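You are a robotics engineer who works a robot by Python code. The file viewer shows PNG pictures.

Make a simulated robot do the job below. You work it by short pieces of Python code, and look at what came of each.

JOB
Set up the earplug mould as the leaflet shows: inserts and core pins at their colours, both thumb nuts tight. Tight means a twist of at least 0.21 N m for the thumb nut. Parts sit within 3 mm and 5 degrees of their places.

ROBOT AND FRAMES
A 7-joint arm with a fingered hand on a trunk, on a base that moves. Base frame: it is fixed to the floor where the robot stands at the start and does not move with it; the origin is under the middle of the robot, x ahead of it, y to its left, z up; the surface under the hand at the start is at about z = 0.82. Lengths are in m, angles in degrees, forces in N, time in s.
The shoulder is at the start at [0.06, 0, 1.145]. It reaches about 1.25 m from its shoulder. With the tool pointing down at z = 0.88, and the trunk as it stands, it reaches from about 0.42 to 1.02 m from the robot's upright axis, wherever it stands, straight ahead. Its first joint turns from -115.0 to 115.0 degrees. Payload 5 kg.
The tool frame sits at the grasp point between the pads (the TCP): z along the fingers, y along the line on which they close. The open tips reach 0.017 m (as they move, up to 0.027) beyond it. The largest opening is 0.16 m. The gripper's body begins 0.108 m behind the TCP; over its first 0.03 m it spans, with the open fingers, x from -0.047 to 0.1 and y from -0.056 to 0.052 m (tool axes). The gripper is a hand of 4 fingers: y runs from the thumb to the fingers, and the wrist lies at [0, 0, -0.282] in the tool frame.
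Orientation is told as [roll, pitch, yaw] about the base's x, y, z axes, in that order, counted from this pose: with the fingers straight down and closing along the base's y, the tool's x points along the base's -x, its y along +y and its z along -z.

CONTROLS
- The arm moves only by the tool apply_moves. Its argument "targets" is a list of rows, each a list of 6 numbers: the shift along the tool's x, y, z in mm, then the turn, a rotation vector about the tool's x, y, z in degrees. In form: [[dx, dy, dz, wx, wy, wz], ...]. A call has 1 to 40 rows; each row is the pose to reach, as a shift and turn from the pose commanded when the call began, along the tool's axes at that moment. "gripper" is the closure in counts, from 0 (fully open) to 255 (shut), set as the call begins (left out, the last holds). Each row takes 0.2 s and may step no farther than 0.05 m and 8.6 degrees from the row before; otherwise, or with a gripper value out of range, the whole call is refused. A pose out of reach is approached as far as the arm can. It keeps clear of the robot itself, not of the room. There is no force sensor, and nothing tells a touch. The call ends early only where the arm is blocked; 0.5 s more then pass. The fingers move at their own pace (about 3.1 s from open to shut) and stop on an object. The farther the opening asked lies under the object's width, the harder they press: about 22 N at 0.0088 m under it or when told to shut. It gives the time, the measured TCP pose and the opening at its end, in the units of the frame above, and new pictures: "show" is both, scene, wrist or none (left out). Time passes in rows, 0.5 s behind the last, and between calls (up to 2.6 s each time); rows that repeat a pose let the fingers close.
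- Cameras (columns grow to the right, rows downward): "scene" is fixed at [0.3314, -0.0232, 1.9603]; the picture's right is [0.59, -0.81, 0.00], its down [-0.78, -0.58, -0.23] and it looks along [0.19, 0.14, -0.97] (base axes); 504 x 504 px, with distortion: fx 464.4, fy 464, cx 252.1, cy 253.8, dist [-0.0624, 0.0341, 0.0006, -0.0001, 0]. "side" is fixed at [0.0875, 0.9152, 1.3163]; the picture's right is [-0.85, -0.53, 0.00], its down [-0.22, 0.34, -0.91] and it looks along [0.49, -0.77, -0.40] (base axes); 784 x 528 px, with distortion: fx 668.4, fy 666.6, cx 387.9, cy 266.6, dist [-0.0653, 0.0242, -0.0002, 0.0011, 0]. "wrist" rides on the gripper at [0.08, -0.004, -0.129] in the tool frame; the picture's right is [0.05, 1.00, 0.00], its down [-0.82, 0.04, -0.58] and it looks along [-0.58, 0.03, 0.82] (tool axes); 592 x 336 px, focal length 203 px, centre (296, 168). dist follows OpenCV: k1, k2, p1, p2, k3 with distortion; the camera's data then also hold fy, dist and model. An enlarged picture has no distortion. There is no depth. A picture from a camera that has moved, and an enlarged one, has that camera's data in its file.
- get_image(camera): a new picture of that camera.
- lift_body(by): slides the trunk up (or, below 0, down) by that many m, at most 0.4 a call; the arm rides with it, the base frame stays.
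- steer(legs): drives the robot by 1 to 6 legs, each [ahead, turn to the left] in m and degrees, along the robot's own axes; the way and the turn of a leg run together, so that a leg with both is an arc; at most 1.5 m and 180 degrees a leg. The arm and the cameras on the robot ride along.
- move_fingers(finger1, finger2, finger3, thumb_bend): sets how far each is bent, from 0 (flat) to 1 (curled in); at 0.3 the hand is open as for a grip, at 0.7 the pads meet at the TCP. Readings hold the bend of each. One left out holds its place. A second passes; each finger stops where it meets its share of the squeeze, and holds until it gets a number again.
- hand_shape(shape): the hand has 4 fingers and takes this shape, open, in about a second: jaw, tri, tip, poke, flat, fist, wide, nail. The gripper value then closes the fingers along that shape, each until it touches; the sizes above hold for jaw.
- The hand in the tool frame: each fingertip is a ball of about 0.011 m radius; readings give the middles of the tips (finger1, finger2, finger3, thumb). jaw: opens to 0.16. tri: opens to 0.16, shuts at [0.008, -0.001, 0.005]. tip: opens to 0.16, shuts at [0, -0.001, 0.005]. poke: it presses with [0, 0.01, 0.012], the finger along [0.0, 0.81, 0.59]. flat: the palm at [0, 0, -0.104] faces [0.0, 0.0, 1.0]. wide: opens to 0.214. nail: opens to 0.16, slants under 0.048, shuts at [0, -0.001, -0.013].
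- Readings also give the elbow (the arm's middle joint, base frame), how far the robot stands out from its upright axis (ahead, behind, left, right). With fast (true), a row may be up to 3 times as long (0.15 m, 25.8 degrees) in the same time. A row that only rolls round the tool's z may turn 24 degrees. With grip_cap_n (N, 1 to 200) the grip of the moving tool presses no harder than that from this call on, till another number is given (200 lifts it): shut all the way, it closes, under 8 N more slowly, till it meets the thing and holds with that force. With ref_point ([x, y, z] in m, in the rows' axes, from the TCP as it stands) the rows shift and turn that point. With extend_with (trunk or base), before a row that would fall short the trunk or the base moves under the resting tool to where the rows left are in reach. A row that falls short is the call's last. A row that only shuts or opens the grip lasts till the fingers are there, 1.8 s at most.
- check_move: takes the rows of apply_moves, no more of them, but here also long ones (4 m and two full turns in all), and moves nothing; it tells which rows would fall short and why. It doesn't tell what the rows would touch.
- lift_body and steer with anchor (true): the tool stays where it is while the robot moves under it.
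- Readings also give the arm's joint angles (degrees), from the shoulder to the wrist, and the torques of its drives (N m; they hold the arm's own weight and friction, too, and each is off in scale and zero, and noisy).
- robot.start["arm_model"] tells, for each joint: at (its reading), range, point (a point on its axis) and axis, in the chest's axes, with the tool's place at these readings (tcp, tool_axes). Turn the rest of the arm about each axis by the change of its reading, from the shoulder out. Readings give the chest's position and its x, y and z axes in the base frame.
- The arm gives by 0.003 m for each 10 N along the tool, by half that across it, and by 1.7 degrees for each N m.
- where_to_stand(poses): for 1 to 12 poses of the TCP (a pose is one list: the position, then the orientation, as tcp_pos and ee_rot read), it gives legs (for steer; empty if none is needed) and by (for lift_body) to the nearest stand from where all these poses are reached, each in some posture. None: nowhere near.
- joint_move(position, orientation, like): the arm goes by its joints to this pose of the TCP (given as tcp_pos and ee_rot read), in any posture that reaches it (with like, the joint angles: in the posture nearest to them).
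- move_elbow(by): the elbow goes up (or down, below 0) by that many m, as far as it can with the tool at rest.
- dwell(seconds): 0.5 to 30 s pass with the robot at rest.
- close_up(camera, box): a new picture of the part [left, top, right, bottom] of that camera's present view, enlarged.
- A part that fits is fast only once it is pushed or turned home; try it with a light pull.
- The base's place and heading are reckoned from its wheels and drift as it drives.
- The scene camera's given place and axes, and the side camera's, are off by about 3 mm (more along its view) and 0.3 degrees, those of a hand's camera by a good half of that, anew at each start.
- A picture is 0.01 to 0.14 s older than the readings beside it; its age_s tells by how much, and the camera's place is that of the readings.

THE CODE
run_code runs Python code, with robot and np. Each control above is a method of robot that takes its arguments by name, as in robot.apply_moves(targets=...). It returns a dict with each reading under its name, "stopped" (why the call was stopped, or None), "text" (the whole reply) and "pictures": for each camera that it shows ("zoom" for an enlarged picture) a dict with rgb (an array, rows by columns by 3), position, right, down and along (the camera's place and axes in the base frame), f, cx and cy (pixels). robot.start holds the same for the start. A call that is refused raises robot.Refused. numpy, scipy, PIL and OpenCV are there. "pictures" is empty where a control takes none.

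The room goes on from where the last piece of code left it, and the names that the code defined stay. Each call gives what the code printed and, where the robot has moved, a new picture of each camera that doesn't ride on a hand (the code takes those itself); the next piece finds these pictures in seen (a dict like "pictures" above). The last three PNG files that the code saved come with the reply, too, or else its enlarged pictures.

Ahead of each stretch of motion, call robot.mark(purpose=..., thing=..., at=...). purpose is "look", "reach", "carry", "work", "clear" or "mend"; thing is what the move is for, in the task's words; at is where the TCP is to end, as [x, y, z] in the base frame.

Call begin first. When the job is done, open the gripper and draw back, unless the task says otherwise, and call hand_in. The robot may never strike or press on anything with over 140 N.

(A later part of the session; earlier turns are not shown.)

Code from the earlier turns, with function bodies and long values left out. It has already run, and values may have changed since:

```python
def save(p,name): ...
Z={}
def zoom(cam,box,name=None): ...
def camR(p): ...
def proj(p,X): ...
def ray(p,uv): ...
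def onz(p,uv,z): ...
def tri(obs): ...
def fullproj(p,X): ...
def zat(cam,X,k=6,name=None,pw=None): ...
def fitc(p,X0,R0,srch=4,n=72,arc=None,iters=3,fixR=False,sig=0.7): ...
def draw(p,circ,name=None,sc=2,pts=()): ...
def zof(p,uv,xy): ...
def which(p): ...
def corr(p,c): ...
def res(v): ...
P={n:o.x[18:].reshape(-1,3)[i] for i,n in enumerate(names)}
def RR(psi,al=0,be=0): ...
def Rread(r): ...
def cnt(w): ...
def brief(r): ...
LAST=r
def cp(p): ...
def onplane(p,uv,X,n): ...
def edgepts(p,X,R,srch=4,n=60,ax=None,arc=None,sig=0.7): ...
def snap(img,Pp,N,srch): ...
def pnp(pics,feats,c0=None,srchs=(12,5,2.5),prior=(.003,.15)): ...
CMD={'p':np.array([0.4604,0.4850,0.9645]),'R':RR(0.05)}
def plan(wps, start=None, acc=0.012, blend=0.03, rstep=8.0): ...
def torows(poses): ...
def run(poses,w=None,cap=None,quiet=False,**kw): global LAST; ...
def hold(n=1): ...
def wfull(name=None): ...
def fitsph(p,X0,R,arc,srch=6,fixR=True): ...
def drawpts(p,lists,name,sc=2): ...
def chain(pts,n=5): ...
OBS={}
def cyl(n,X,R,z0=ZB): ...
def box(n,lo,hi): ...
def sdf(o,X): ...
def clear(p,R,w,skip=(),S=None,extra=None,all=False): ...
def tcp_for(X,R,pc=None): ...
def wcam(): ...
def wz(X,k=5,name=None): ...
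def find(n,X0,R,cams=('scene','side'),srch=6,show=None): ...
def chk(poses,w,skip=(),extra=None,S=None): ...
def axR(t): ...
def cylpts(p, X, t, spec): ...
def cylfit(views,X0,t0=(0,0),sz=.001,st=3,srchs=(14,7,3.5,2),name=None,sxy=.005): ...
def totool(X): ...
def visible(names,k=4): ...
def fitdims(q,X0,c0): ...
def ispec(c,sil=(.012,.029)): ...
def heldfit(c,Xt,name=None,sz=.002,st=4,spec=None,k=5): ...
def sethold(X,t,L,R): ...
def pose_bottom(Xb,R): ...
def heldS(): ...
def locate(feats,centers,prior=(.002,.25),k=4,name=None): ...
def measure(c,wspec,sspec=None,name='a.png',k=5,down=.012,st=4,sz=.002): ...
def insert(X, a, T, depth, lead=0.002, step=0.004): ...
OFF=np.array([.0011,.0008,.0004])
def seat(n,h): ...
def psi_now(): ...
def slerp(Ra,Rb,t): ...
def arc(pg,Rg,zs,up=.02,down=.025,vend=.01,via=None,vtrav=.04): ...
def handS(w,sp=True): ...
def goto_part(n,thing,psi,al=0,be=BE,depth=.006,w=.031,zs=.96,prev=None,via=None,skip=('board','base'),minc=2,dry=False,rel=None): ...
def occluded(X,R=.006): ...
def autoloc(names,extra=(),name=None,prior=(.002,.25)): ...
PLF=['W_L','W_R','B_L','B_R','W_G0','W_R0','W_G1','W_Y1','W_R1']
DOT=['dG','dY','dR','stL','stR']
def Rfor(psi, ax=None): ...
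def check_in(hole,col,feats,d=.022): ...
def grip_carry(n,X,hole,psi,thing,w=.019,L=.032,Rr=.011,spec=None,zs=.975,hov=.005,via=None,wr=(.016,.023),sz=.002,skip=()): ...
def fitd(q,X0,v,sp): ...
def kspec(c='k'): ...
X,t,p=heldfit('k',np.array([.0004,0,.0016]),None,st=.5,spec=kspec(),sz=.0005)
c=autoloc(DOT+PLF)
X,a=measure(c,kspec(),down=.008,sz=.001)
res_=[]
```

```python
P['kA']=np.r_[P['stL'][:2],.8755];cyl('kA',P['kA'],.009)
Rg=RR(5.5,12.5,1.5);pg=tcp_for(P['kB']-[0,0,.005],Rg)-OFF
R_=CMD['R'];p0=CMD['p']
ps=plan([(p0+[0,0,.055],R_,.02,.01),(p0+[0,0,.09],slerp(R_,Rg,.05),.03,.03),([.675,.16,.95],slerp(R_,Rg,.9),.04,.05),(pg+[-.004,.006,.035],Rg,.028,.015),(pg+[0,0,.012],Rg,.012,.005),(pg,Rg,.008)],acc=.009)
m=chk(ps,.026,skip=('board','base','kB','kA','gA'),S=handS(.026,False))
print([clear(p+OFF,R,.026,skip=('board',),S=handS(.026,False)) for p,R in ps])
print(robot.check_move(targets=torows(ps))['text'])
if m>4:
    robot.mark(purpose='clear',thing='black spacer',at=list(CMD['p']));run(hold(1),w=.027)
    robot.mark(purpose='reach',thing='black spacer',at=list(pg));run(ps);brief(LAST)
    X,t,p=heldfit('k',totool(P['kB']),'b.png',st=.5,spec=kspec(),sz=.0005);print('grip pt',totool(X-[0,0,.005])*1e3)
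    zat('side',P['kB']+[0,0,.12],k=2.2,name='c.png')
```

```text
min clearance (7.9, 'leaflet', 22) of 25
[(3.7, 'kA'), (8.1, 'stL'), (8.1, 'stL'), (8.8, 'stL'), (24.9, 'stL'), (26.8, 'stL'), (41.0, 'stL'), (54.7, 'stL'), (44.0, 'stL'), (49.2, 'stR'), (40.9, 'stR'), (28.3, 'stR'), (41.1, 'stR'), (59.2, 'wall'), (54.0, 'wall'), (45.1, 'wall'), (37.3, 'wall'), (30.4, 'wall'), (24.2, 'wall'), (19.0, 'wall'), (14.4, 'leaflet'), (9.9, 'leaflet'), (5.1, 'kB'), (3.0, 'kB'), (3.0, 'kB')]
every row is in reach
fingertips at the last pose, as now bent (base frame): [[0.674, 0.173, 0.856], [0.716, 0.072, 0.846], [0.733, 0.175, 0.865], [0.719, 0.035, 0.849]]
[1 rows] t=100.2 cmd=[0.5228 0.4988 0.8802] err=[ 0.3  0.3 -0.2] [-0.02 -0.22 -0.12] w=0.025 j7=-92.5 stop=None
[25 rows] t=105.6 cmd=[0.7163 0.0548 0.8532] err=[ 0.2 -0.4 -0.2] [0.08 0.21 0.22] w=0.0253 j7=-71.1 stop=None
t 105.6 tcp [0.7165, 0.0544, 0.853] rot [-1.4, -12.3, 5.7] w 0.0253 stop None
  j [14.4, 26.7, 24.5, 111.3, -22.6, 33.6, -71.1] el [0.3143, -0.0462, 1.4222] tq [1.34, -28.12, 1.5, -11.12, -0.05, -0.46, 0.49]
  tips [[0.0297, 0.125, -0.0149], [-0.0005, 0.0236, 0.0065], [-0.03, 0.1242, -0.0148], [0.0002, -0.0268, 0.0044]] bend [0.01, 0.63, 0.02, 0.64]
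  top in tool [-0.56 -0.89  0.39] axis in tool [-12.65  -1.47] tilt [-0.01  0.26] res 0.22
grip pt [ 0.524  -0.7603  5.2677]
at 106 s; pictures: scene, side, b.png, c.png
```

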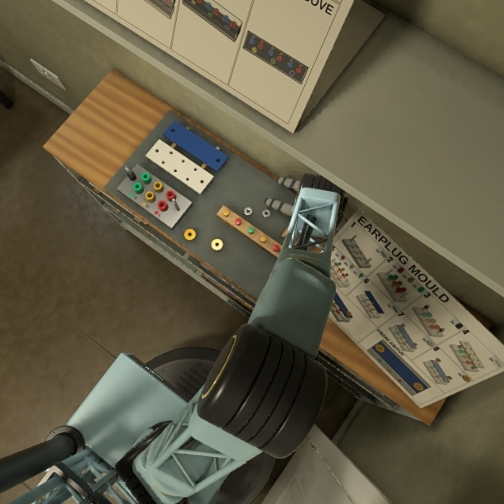

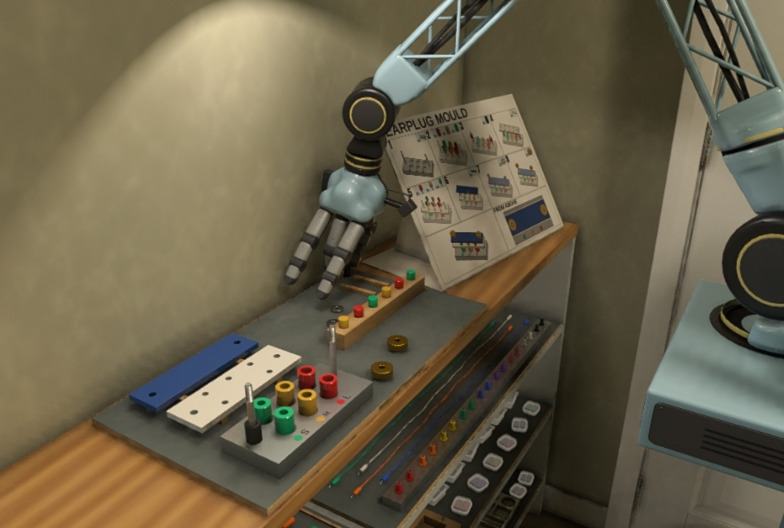

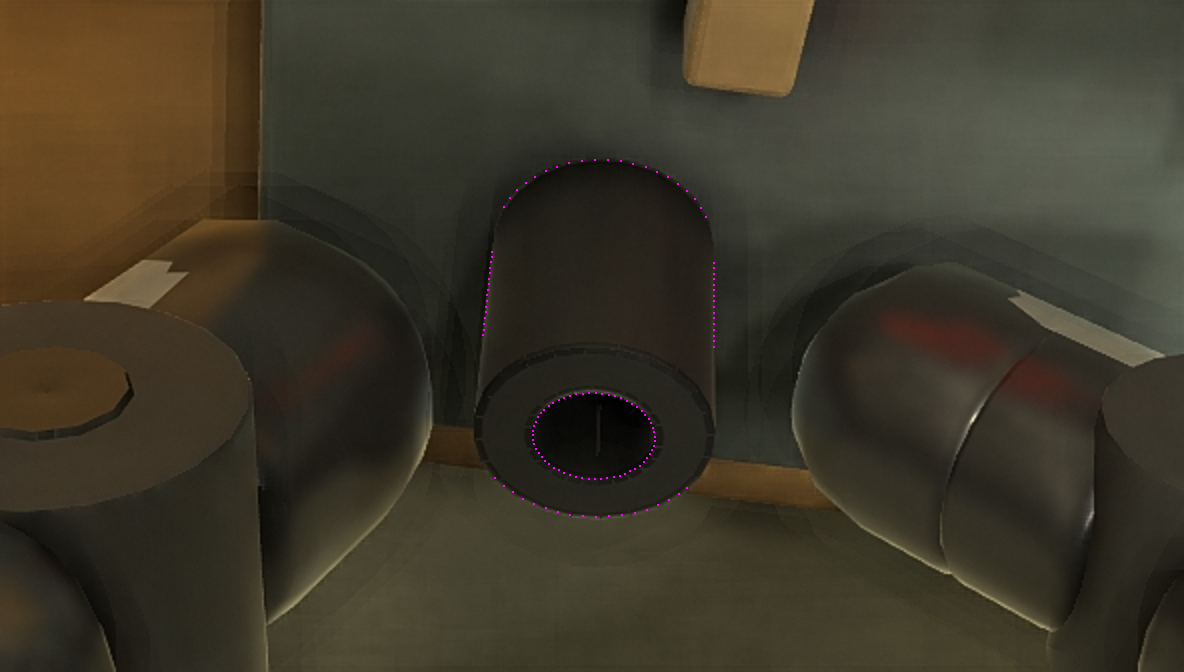

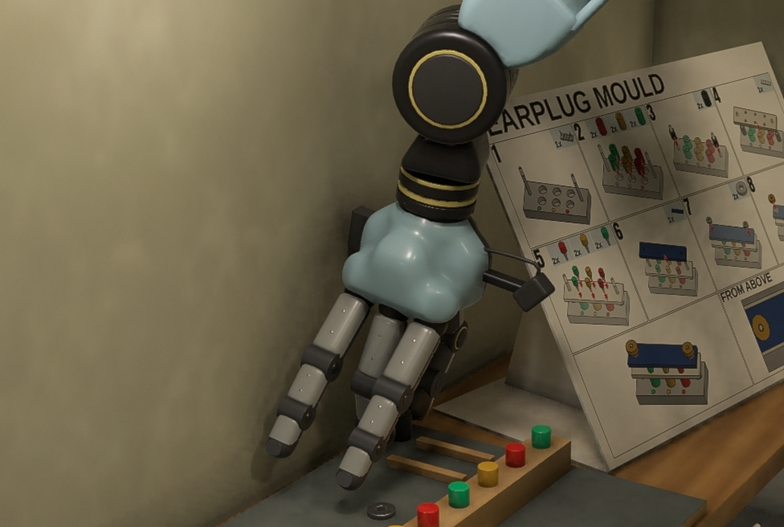

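```python
r=run(hold(1),w=.014,cap=5);print(r['bend'])
X,t,p=heldfit('k',totool(X),'b.png',st=2,spec=kspec(),sz=.0007);sethold(X,t,.022,.009);OBS.pop('kB')
for psi in range(50,111,10):
    R=Rfor(psi);print(psi,clear(pose_bottom(np.r_[P['stR'][:2],.858],R)+OFF,R,.026,skip=('board','base'),all=True))
Rp=Rfor(85);ph=pose_bottom(P['stR']+[0,0,.005],Rp);R_=CMD['R'];p0=CMD['p']
ps=plan([(p0+[0,0,.018],R_,.012,.008),(p0+[-.015,.05,.06],R_,.03,.03),(np.r_[ph[:2],.978],slerp(R_,Rp,.97),.04,.02),(ph,Rp,.012)],acc=.009)
m=chk(ps[1:],.016,skip=('board',),extra=heldS())
if m>3 and .012<r['grip_width']<.019:
    robot.mark(purpose='carry',thing='black spacer',at=[.525,.351,.88]);run(ps);wfull('c.png')
    c=autoloc(DOT+PLF+['w1','n1','pY1'])
    X,a=measure(c,kspec(),down=.008,sz=.001);print(P['stR'])
```

```text
[1 rows] t=106.7 cmd=[0.7163 0.0548 0.8532] err=[ 0.  -0.4  0.2] [0.08 0.21 0.22] w=0.0144 j7=-71.0 stop=None
[0.04, 0.67, 0.07, 0.66]
  top in tool [-0.46  0.07  0.17] axis in tool [-12.14  -2.01] tilt [ 0.57 -0.21] res 0.22
50 [(-4.2, 'rB'), (8.7, 'stR'), (17.3, 'rA')]
60 [(0.1, 'rB'), (8.7, 'stR'), (20.9, 'rA')]
70 [(4.6, 'rB'), (8.7, 'stR'), (20.2, 'rA')]
80 [(8.7, 'rB'), (8.7, 'stR'), (16.2, 'rA')]
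90 [(8.7, 'stR'), (12.1, 'rA'), (12.7, 'rB')]
100 [(7.8, 'rA'), (8.7, 'stR'), (16.5, 'rB')]
110 [(3.4, 'rA'), (8.7, 'stR'), (20.2, 'rB')]
min clearance (4.9, 'wall', 0) of 18
[19 rows] t=111.0 cmd=[0.5239 0.3496 0.9528] err=[ 0.3  0.5 -0.8] [ 0.08  0.15 -0.  ] w=0.0144 j7=-127.9 stop=None
  feats ['dR', 'stL', 'W_R', 'B_R', 'W_R0', 'W_Y1', 'W_R1', 'n1']
  pnp [ 1.46 -1.01 -0.06] [ 0.04 -0.14  0.11] res 0.19 n 10
  top [526.16 349.65 953.71] bottom [527.19 349.83 931.74] tilt [ 0.45 -2.7 ] res 0.19 | in tool [-0.21  0.39 -0.48] [-11.53   0.5 ]
[0.525  0.3509 0.9261]
at 111 s; pictures: scene, side, b.png, c.png, a.png
```

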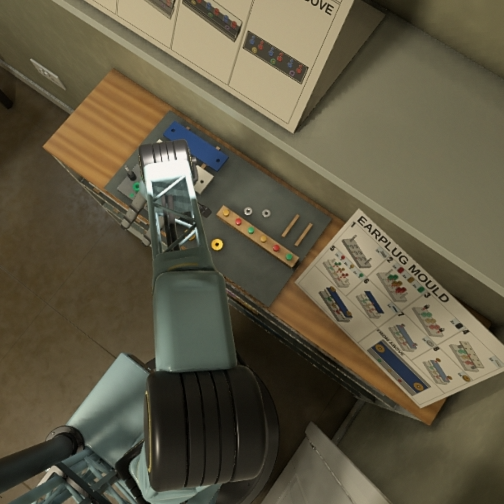

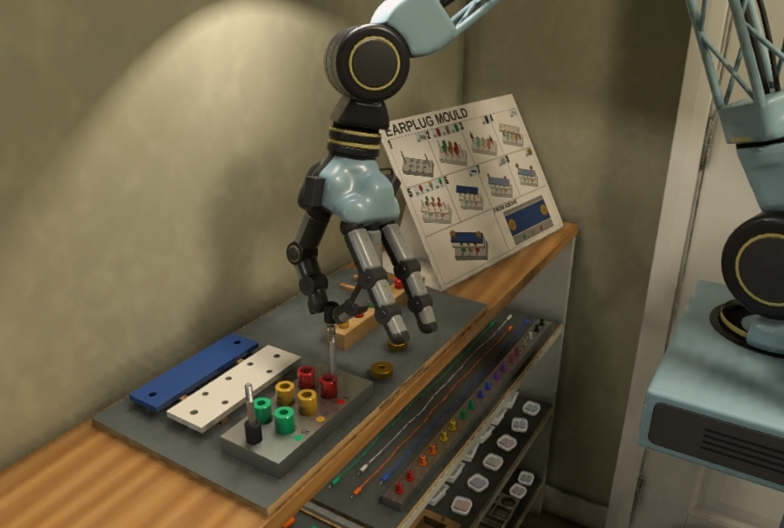

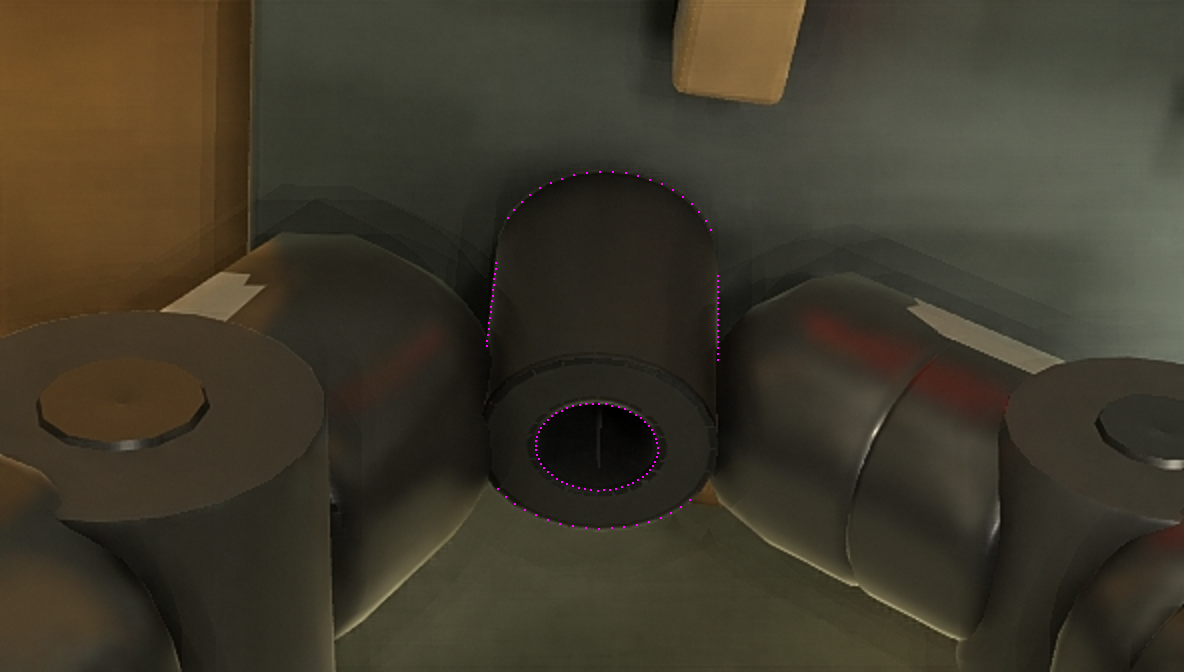

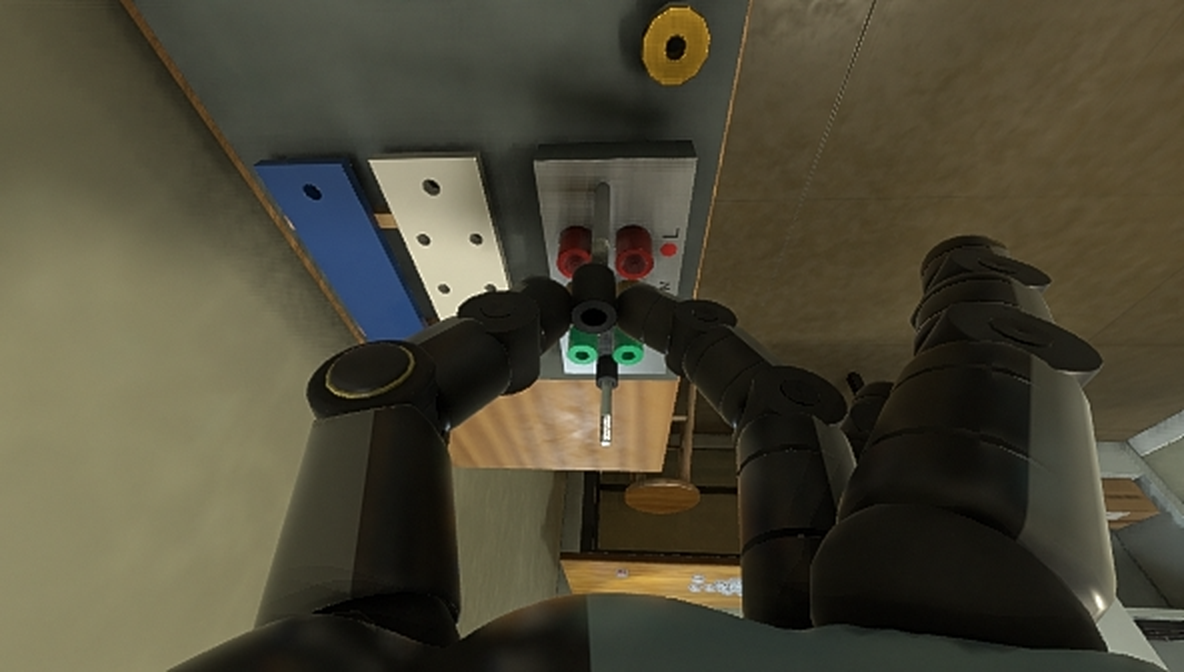

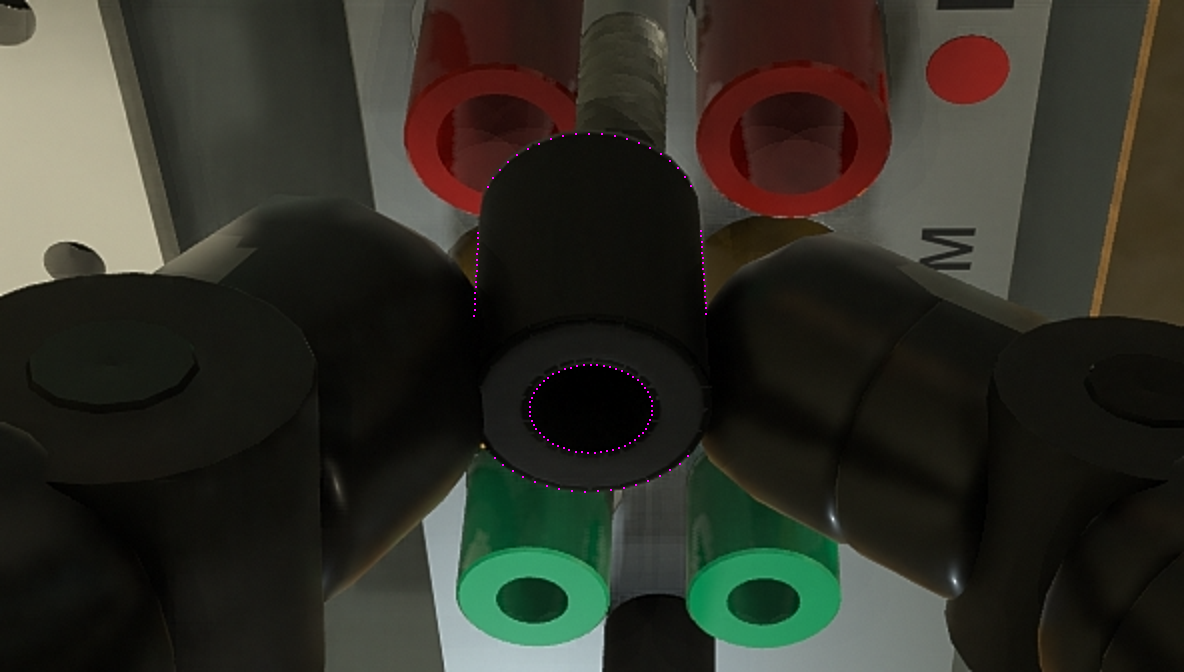

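```python
X,a=measure(c,kspec(),[('ring',.00456,.0003,(0,354)),('ring',.009,.022,(-70,70)),('sil',.009,.012,.02)],down=.008,sz=.001,name='b.png')
r=run(insert(X,a,P['stR'],.010))
c=autoloc(DOT+PLF+['w1','n1','pY1'])
X,a=measure(c,kspec(),down=.008,sz=.001);print(P['stR'])
```

```text
top [526.14 349.11 954.26] bottom [527.13 349.39 932.28] tilt [ 0.75 -2.57] res 0.25 | in tool [ 0.21  0.34 -1.13] [-11.25   0.34]
[7 rows] t=112.6 cmd=[0.5227 0.3514 0.9367] err=[ 1.2  0.3 -0.6] [ 0.02 -0.09 -0.03] w=0.0144 j7=-126.6 stop=None
  feats ['dR', 'stL', 'W_R', 'B_R', 'W_R0', 'W_Y1', 'W_R1', 'n1']
  pnp [ 1.21 -0.51  0.79] [-0.   -0.37  0.09] res 0.19 n 13
  top [525.23 351.92 938.34] bottom [525.31 351.77 916.34] tilt [-0.41 -0.2 ] res 0.2 | in tool [-0.24  0.38 -0.44] [-11.61   0.34]
[0.525  0.3509 0.9261]
at 113 s; pictures: scene, side, b.png, a.png
```

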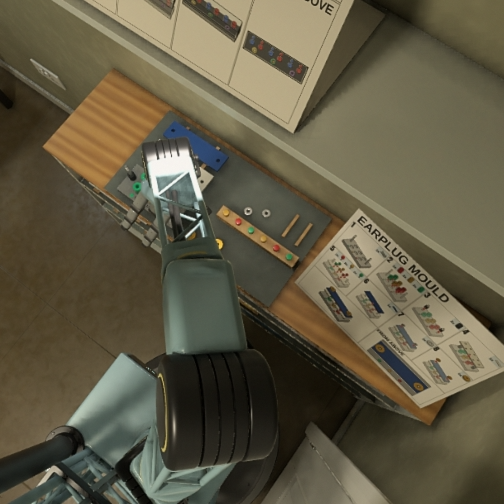

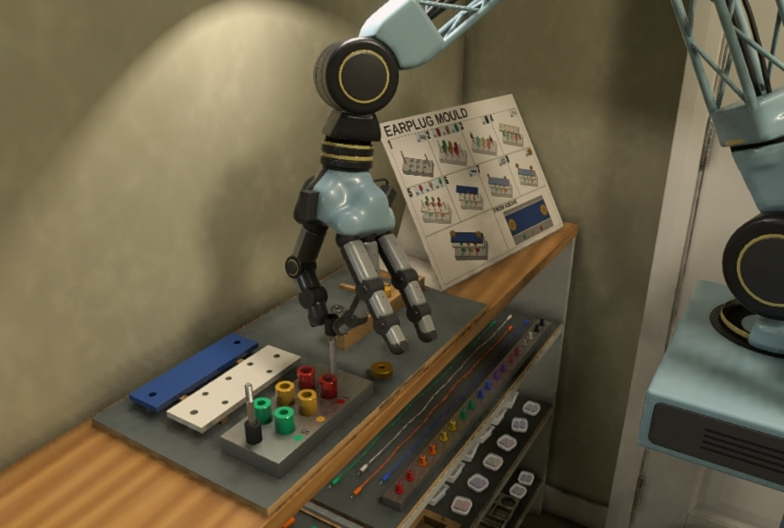

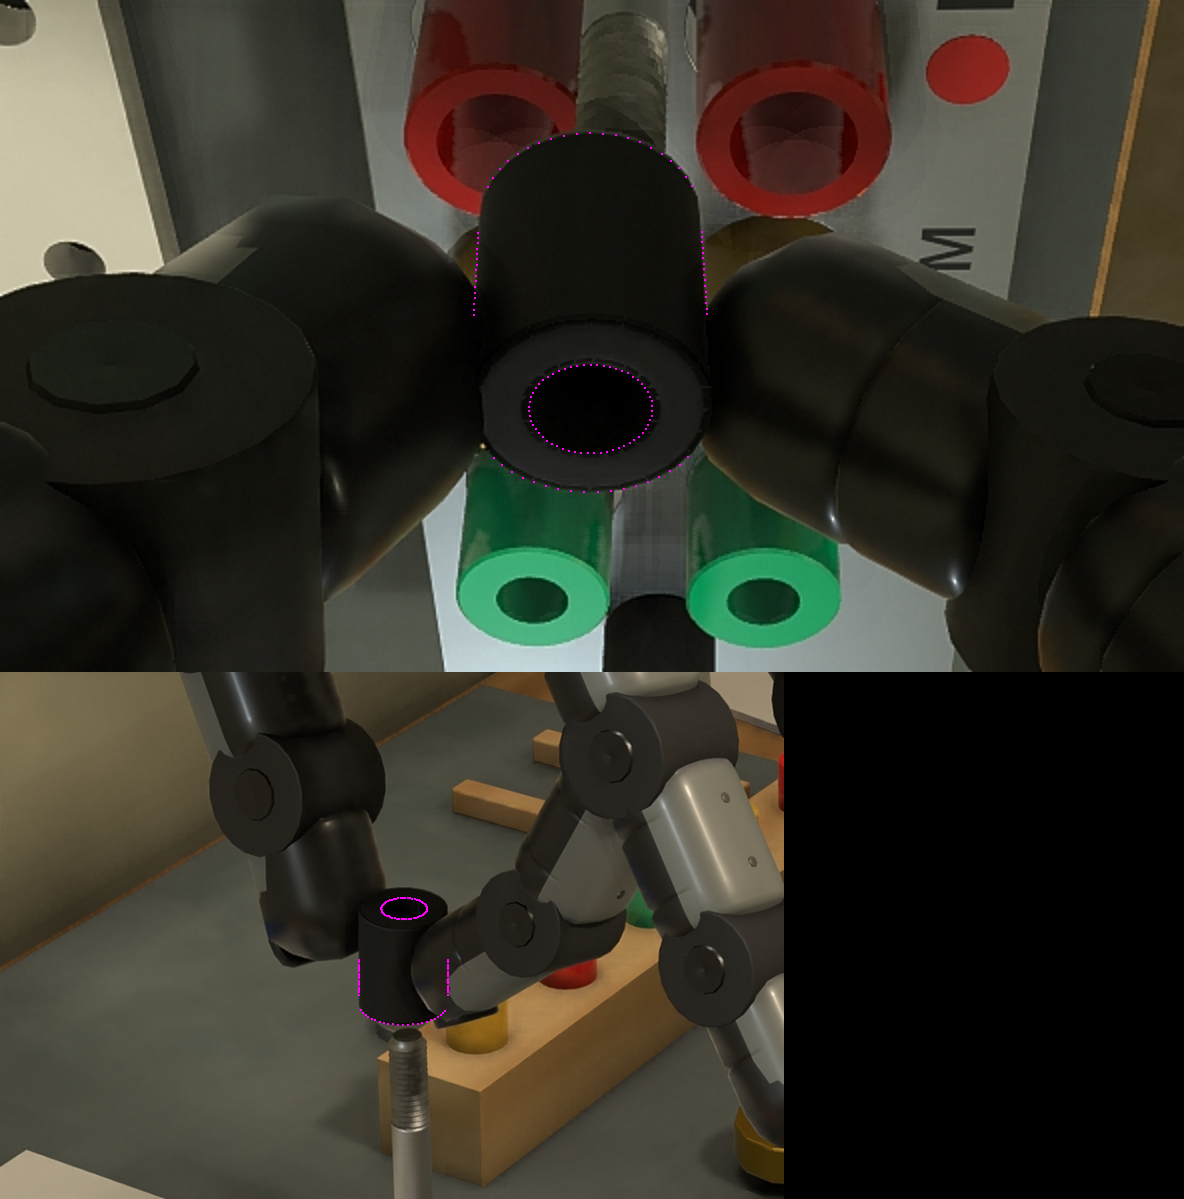

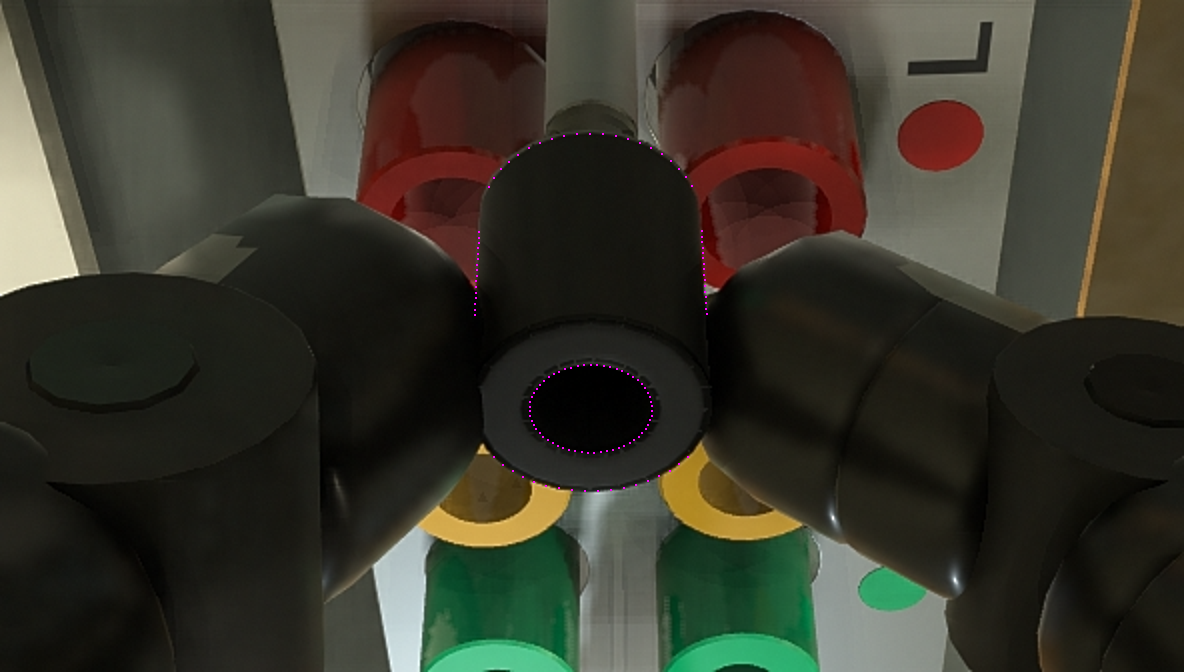

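```python
r=run(plan([(CMD['p']+[-.0002,-.0004,-.058],CMD['R'],.010)],acc=.005))
c=autoloc(DOT+PLF+['w1','n1','pY1'])
X,a=measure(c,kspec(),down=.008,sz=.001)
WC=(P['W_L']+P['W_R'])/2;WY=np.degrees(np.arctan2(-(P['W_L']-P['W_R'])[0],(P['W_L']-P['W_R'])[1]));print(WC,WY)
if X[2]<.884:
    robot.mark(purpose='clear',thing='black spacer',at=list(CMD['p']));run(hold(1),w=.027)
    P['kB']=np.r_[P['stR'][:2],.8755];cyl('kB',P['kB'],.009)
    Rg=RR(WY,0,-.7);R_=CMD['R'];p0=CMD['p'];pg=np.r_[WC[:2],.955]-OFF
    ps=plan([(p0+[0,0,.055],R_,.02,.01),(p0+[0,0,.09],slerp(R_,Rg,.08),.03,.03),(pg,Rg,.04)],acc=.009)
    m=chk(ps,.026,skip=('board','base','kB'),S=handS(.026,False))
    if m>3:
        robot.mark(purpose='reach',thing='white plate',at=[WC[0],WC[1],.849]);run(ps)
        r=robot.hand_shape(shape='wide');LAST=r;brief(r)
        wfull('c.png');Z['wd']=cp(zat('side',CMD['p']+[0,0,.02],k=2.6,name='b.png'))
```

```text
[8 rows] t=114.6 cmd=[0.5225 0.351  0.8787] err=[ 1.2  0.4 -1. ] [ 0.02 -0.09 -0.03] w=0.0144 j7=-123.1 stop=None
  feats ['dG', 'dY', 'stL', 'stR', 'W_L', 'W_R', 'B_R', 'W_R1', 'n1']
  pnp [0.8  0.21 0.54] [-0.08 -0.32  0.03] res 0.2 n 14
  top [525.26 352.54 879.  ] bottom [524.69 352.48 857.  ] tilt [-0.16  1.48] res 0.12 | in tool [-0.56 -0.21  0.58] [-11.42  -1.31]
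[0.6202 0.4238 0.8517] 0.3073540624751061
[1 rows] t=116.2 cmd=[0.5225 0.351  0.8787] err=[ 1.2  0.4 -0.7] [ 0.02 -0.09 -0.03] w=0.0253 j7=-123.1 stop=None
min clearance (7.6, 'stR', 0) of 17
[17 rows] t=120.1 cmd=[0.6191 0.423  0.9546] err=[ 0.1 -0.5  0.2] [-0.    0.   -0.01] w=0.0253 j7=-41.2 stop=None
t 121.0 tcp [0.619, 0.4225, 0.9549] rot [0.8, -0.1, 0.4] w 0.1628 stop None
  j [-16.1, 30.6, 29.3, 90.3, -15.7, 62.8, -41.3] el [0.3294, 0.0988, 1.4069] tq [1.25, -30.3, 1.94, -12.62, 0.17, 0.18, 0.54]
  tips [[0.0304, 0.1192, -0.0122], [-0.0001, 0.1155, -0.0091], [-0.0294, 0.1143, -0.0061], [-0.001, -0.114, -0.0104]] bend [0.07, 0.11, 0.11, 0.35]
at 121 s; pictures: scene, side, a.png, c.png, b.png
```

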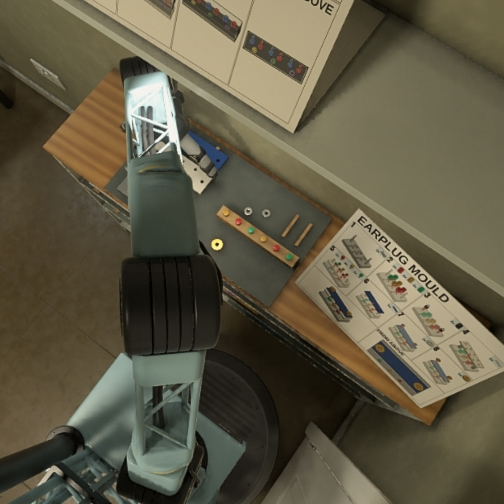

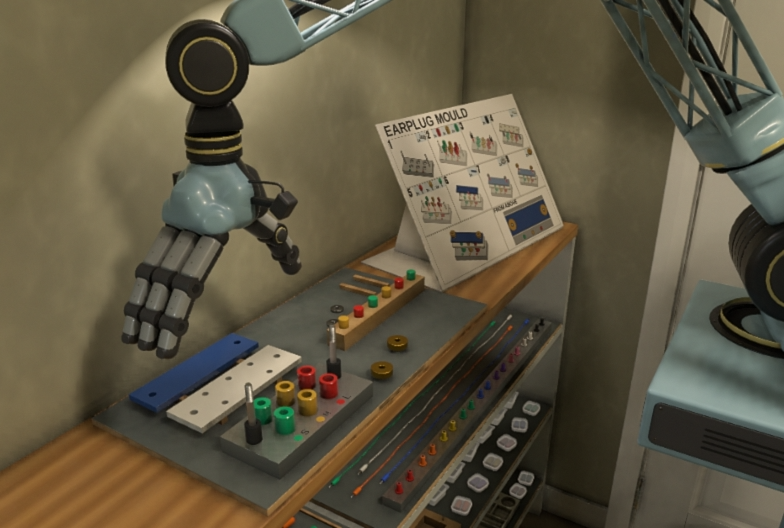

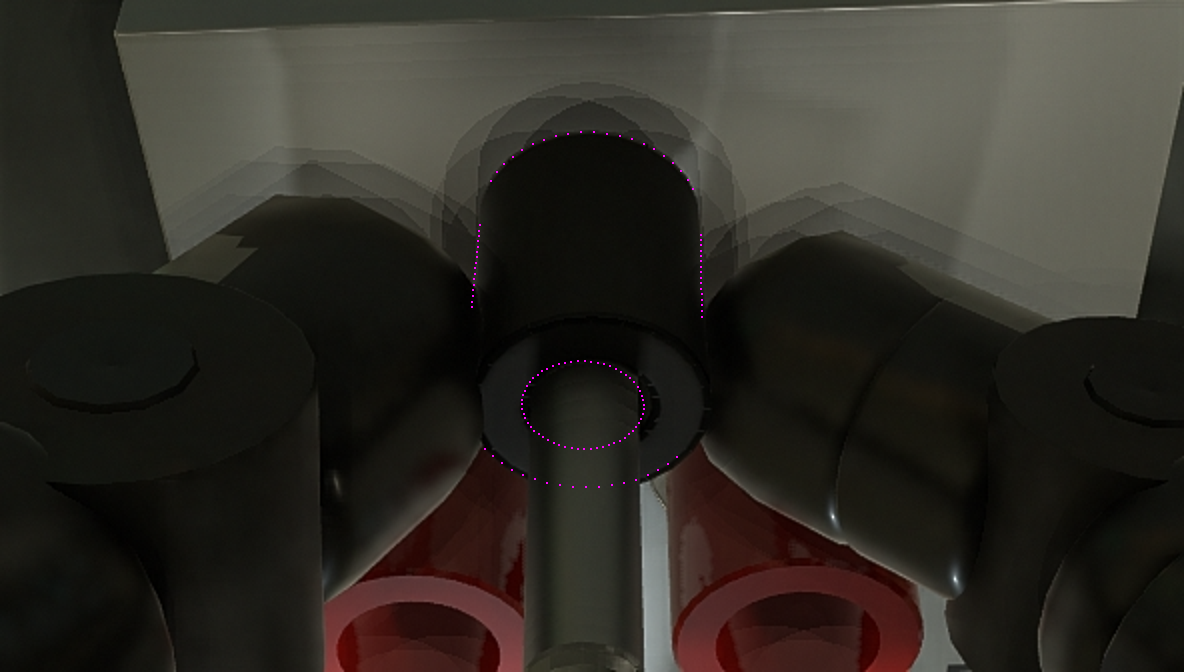

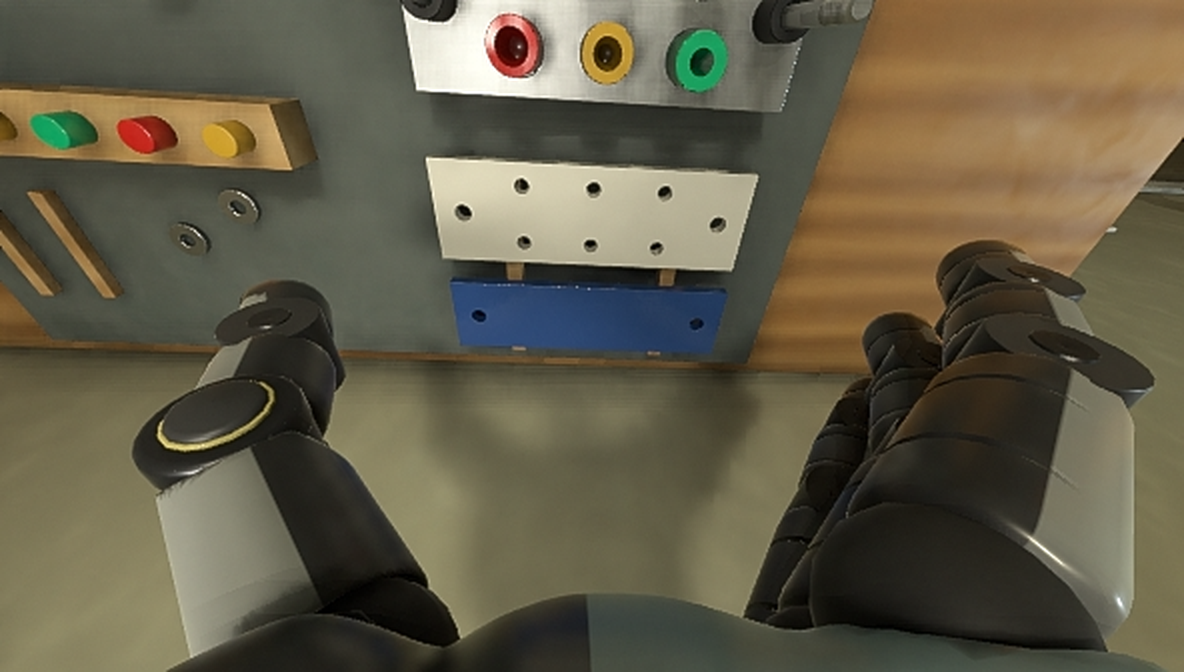

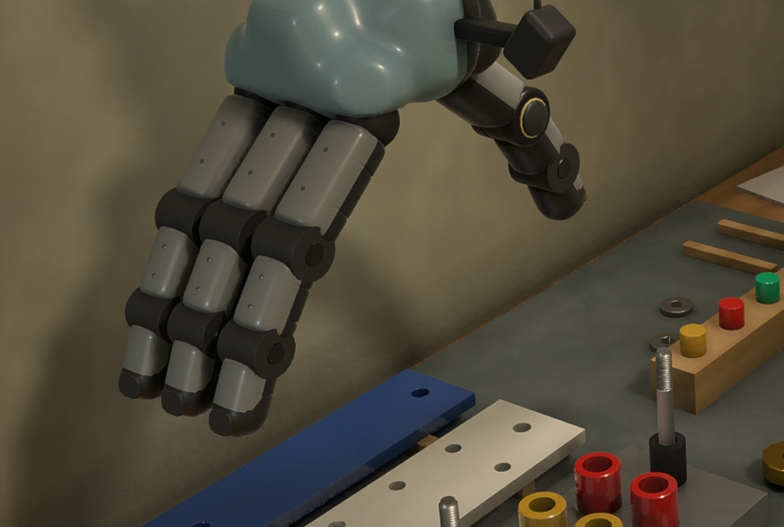

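```python
pg=np.r_[WC[:2],.848]-OFF+[0,.0007,0]
r=run(plan([(pg+[0,0,.015],CMD['R'],.025,0),(pg,CMD['R'],.008)],acc=.007));brief(r)
wfull('c.png');Z['wd']=cp(zat('side',CMD['p']+[0,0,.02],k=2.6,name='b.png'))
c=locate(['W_L','W_R','W_G0','W_R0','W_G1','W_Y1','W_R1','B_L','B_R'],[P['W_L'],P['W_R'],P['W_Y1']],name='a.png')
```

```text
[9 rows] t=123.5 cmd=[0.6191 0.4237 0.8476] err=[ 0.4  0.9 -0.4] [ 0.1  -0.1   0.19] w=0.2135 j7=-38.7 stop=None
t 123.5 tcp [0.6195, 0.4246, 0.8472] rot [0.8, -0.1, 0.5] w 0.2135 stop None
  j [-17.9, 36.5, 26.7, 95.1, -19.1, 52.4, -38.7] el [0.3662, 0.1207, 1.374] tq [1.34, -32.35, 2.7, -11.78, 0.21, -0.08, 0.61]
  tips [[0.0295, 0.1179, -0.0122], [0.0003, 0.1176, -0.0111], [-0.0307, 0.1171, -0.0119], [-0.0004, -0.1202, -0.0161]] bend [0.08, 0.08, 0.08, 0.0]
  pnp [ 1.   -0.21  0.41] [-0.17 -0.1   0.22] res 0.21 n 11
at 123 s; pictures: scene, side, c.png, b.png, a.png
```

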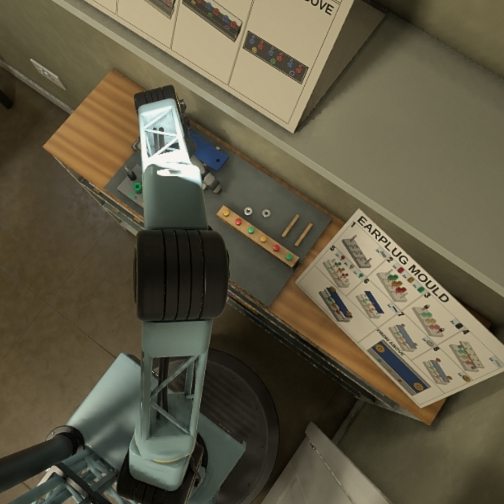

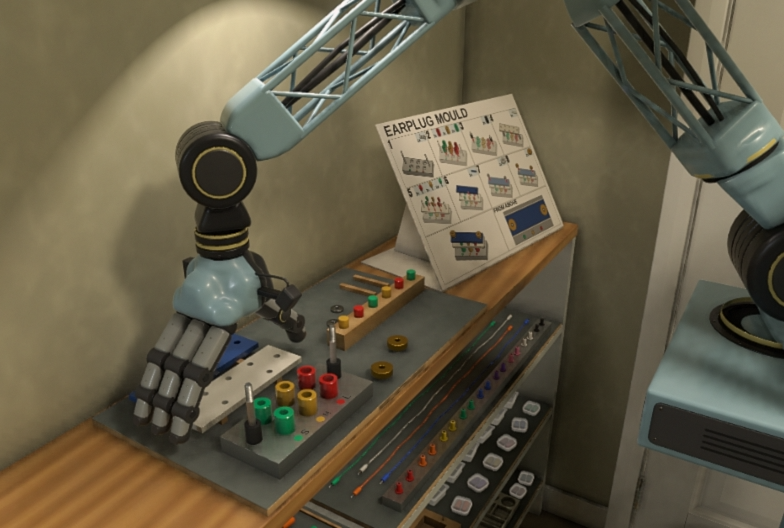

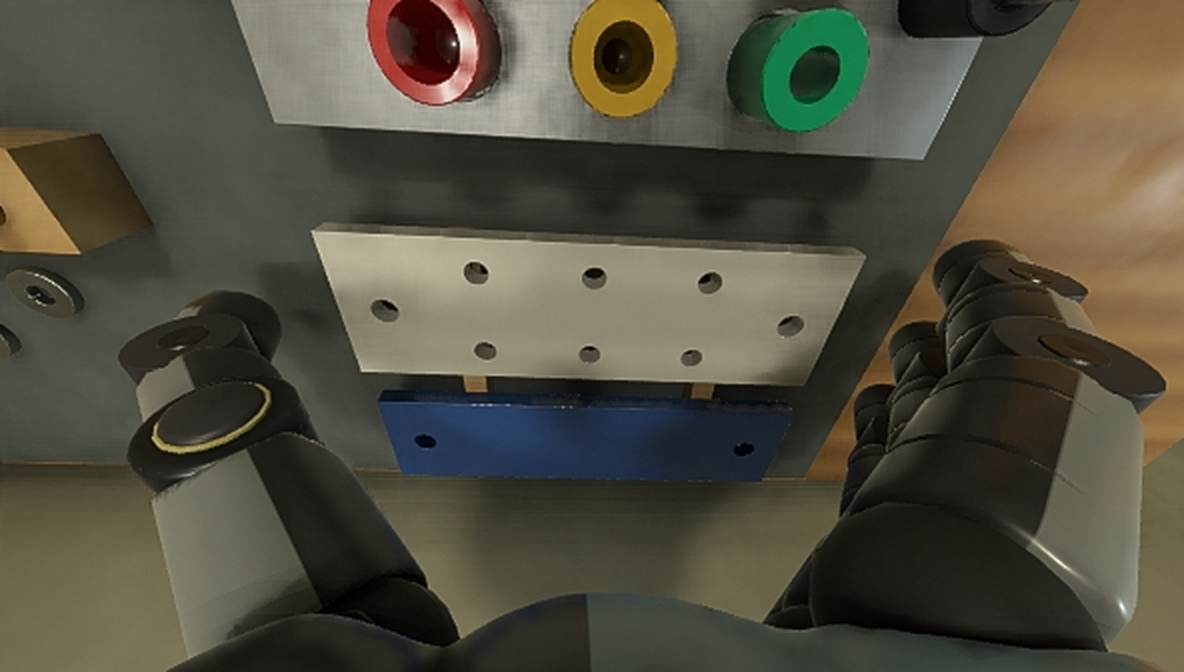

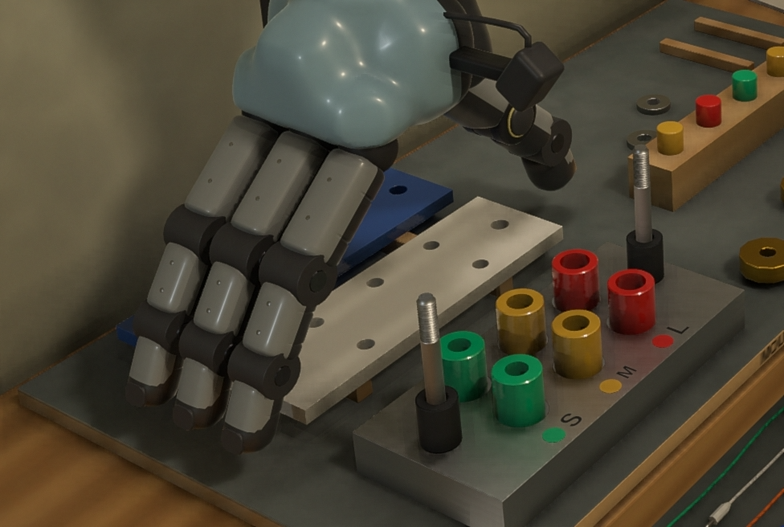

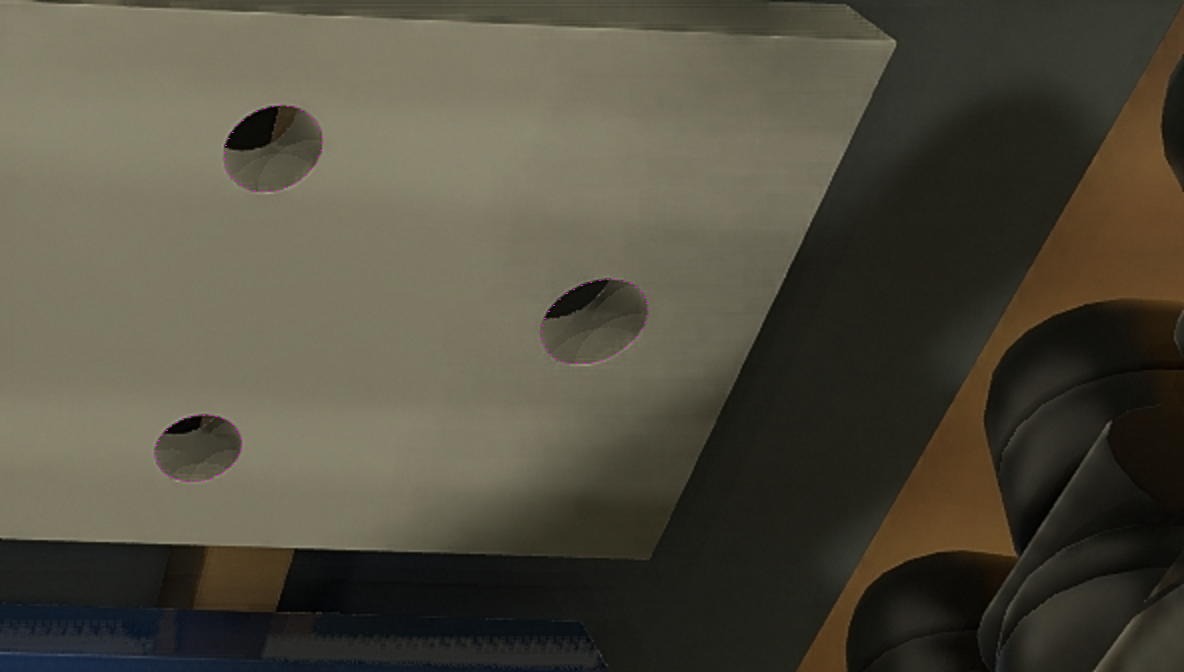

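```python
def cnt(w): return int(round(255*(1-w/(0.214 if LAST['shape']=='wide' else 0.16))))
r=run(hold(1),w=.172,cap=12);brief(r)
wfull('c.png');Z['wd']=cp(zat('side',CMD['p']+[0,0,.02],k=2.6,name='b.png'))
c=locate(['W_L','W_R','W_G0','W_R0','W_G1','W_Y1','W_R1'],[P['W_L'],P['W_R'],P['W_Y1']],name='a.png',prior=(.003,1))
```

```text
[1 rows] t=125.0 cmd=[0.6191 0.4237 0.8476] err=[0.8 1.5 0.5] [ 0.1  -0.1   0.09] w=0.1816 j7=-38.7 stop=None
t 125.0 tcp [0.6199, 0.4252, 0.8481] rot [0.8, -0.1, 0.4] w 0.1816 stop None
  j [-17.9, 36.4, 26.8, 95.1, -19.1, 52.5, -38.7] el [0.3654, 0.1194, 1.3753] tq [1.11, -30.76, 2.33, -10.63, 0.09, -0.02, 0.39]
  tips [[0.0299, 0.0997, 0.0009], [0.0007, 0.0999, 0.0012], [-0.03, 0.1002, 0.0012], [-0.0003, -0.1014, -0.0011]] bend [0.23, 0.23, 0.23, 0.16]
  pnp [ 0.22 -1.57  0.97] [-0.18 -0.18  0.13] res 0.21 n 11
at 125 s; pictures: scene, side, c.png, b.png, a.png
```

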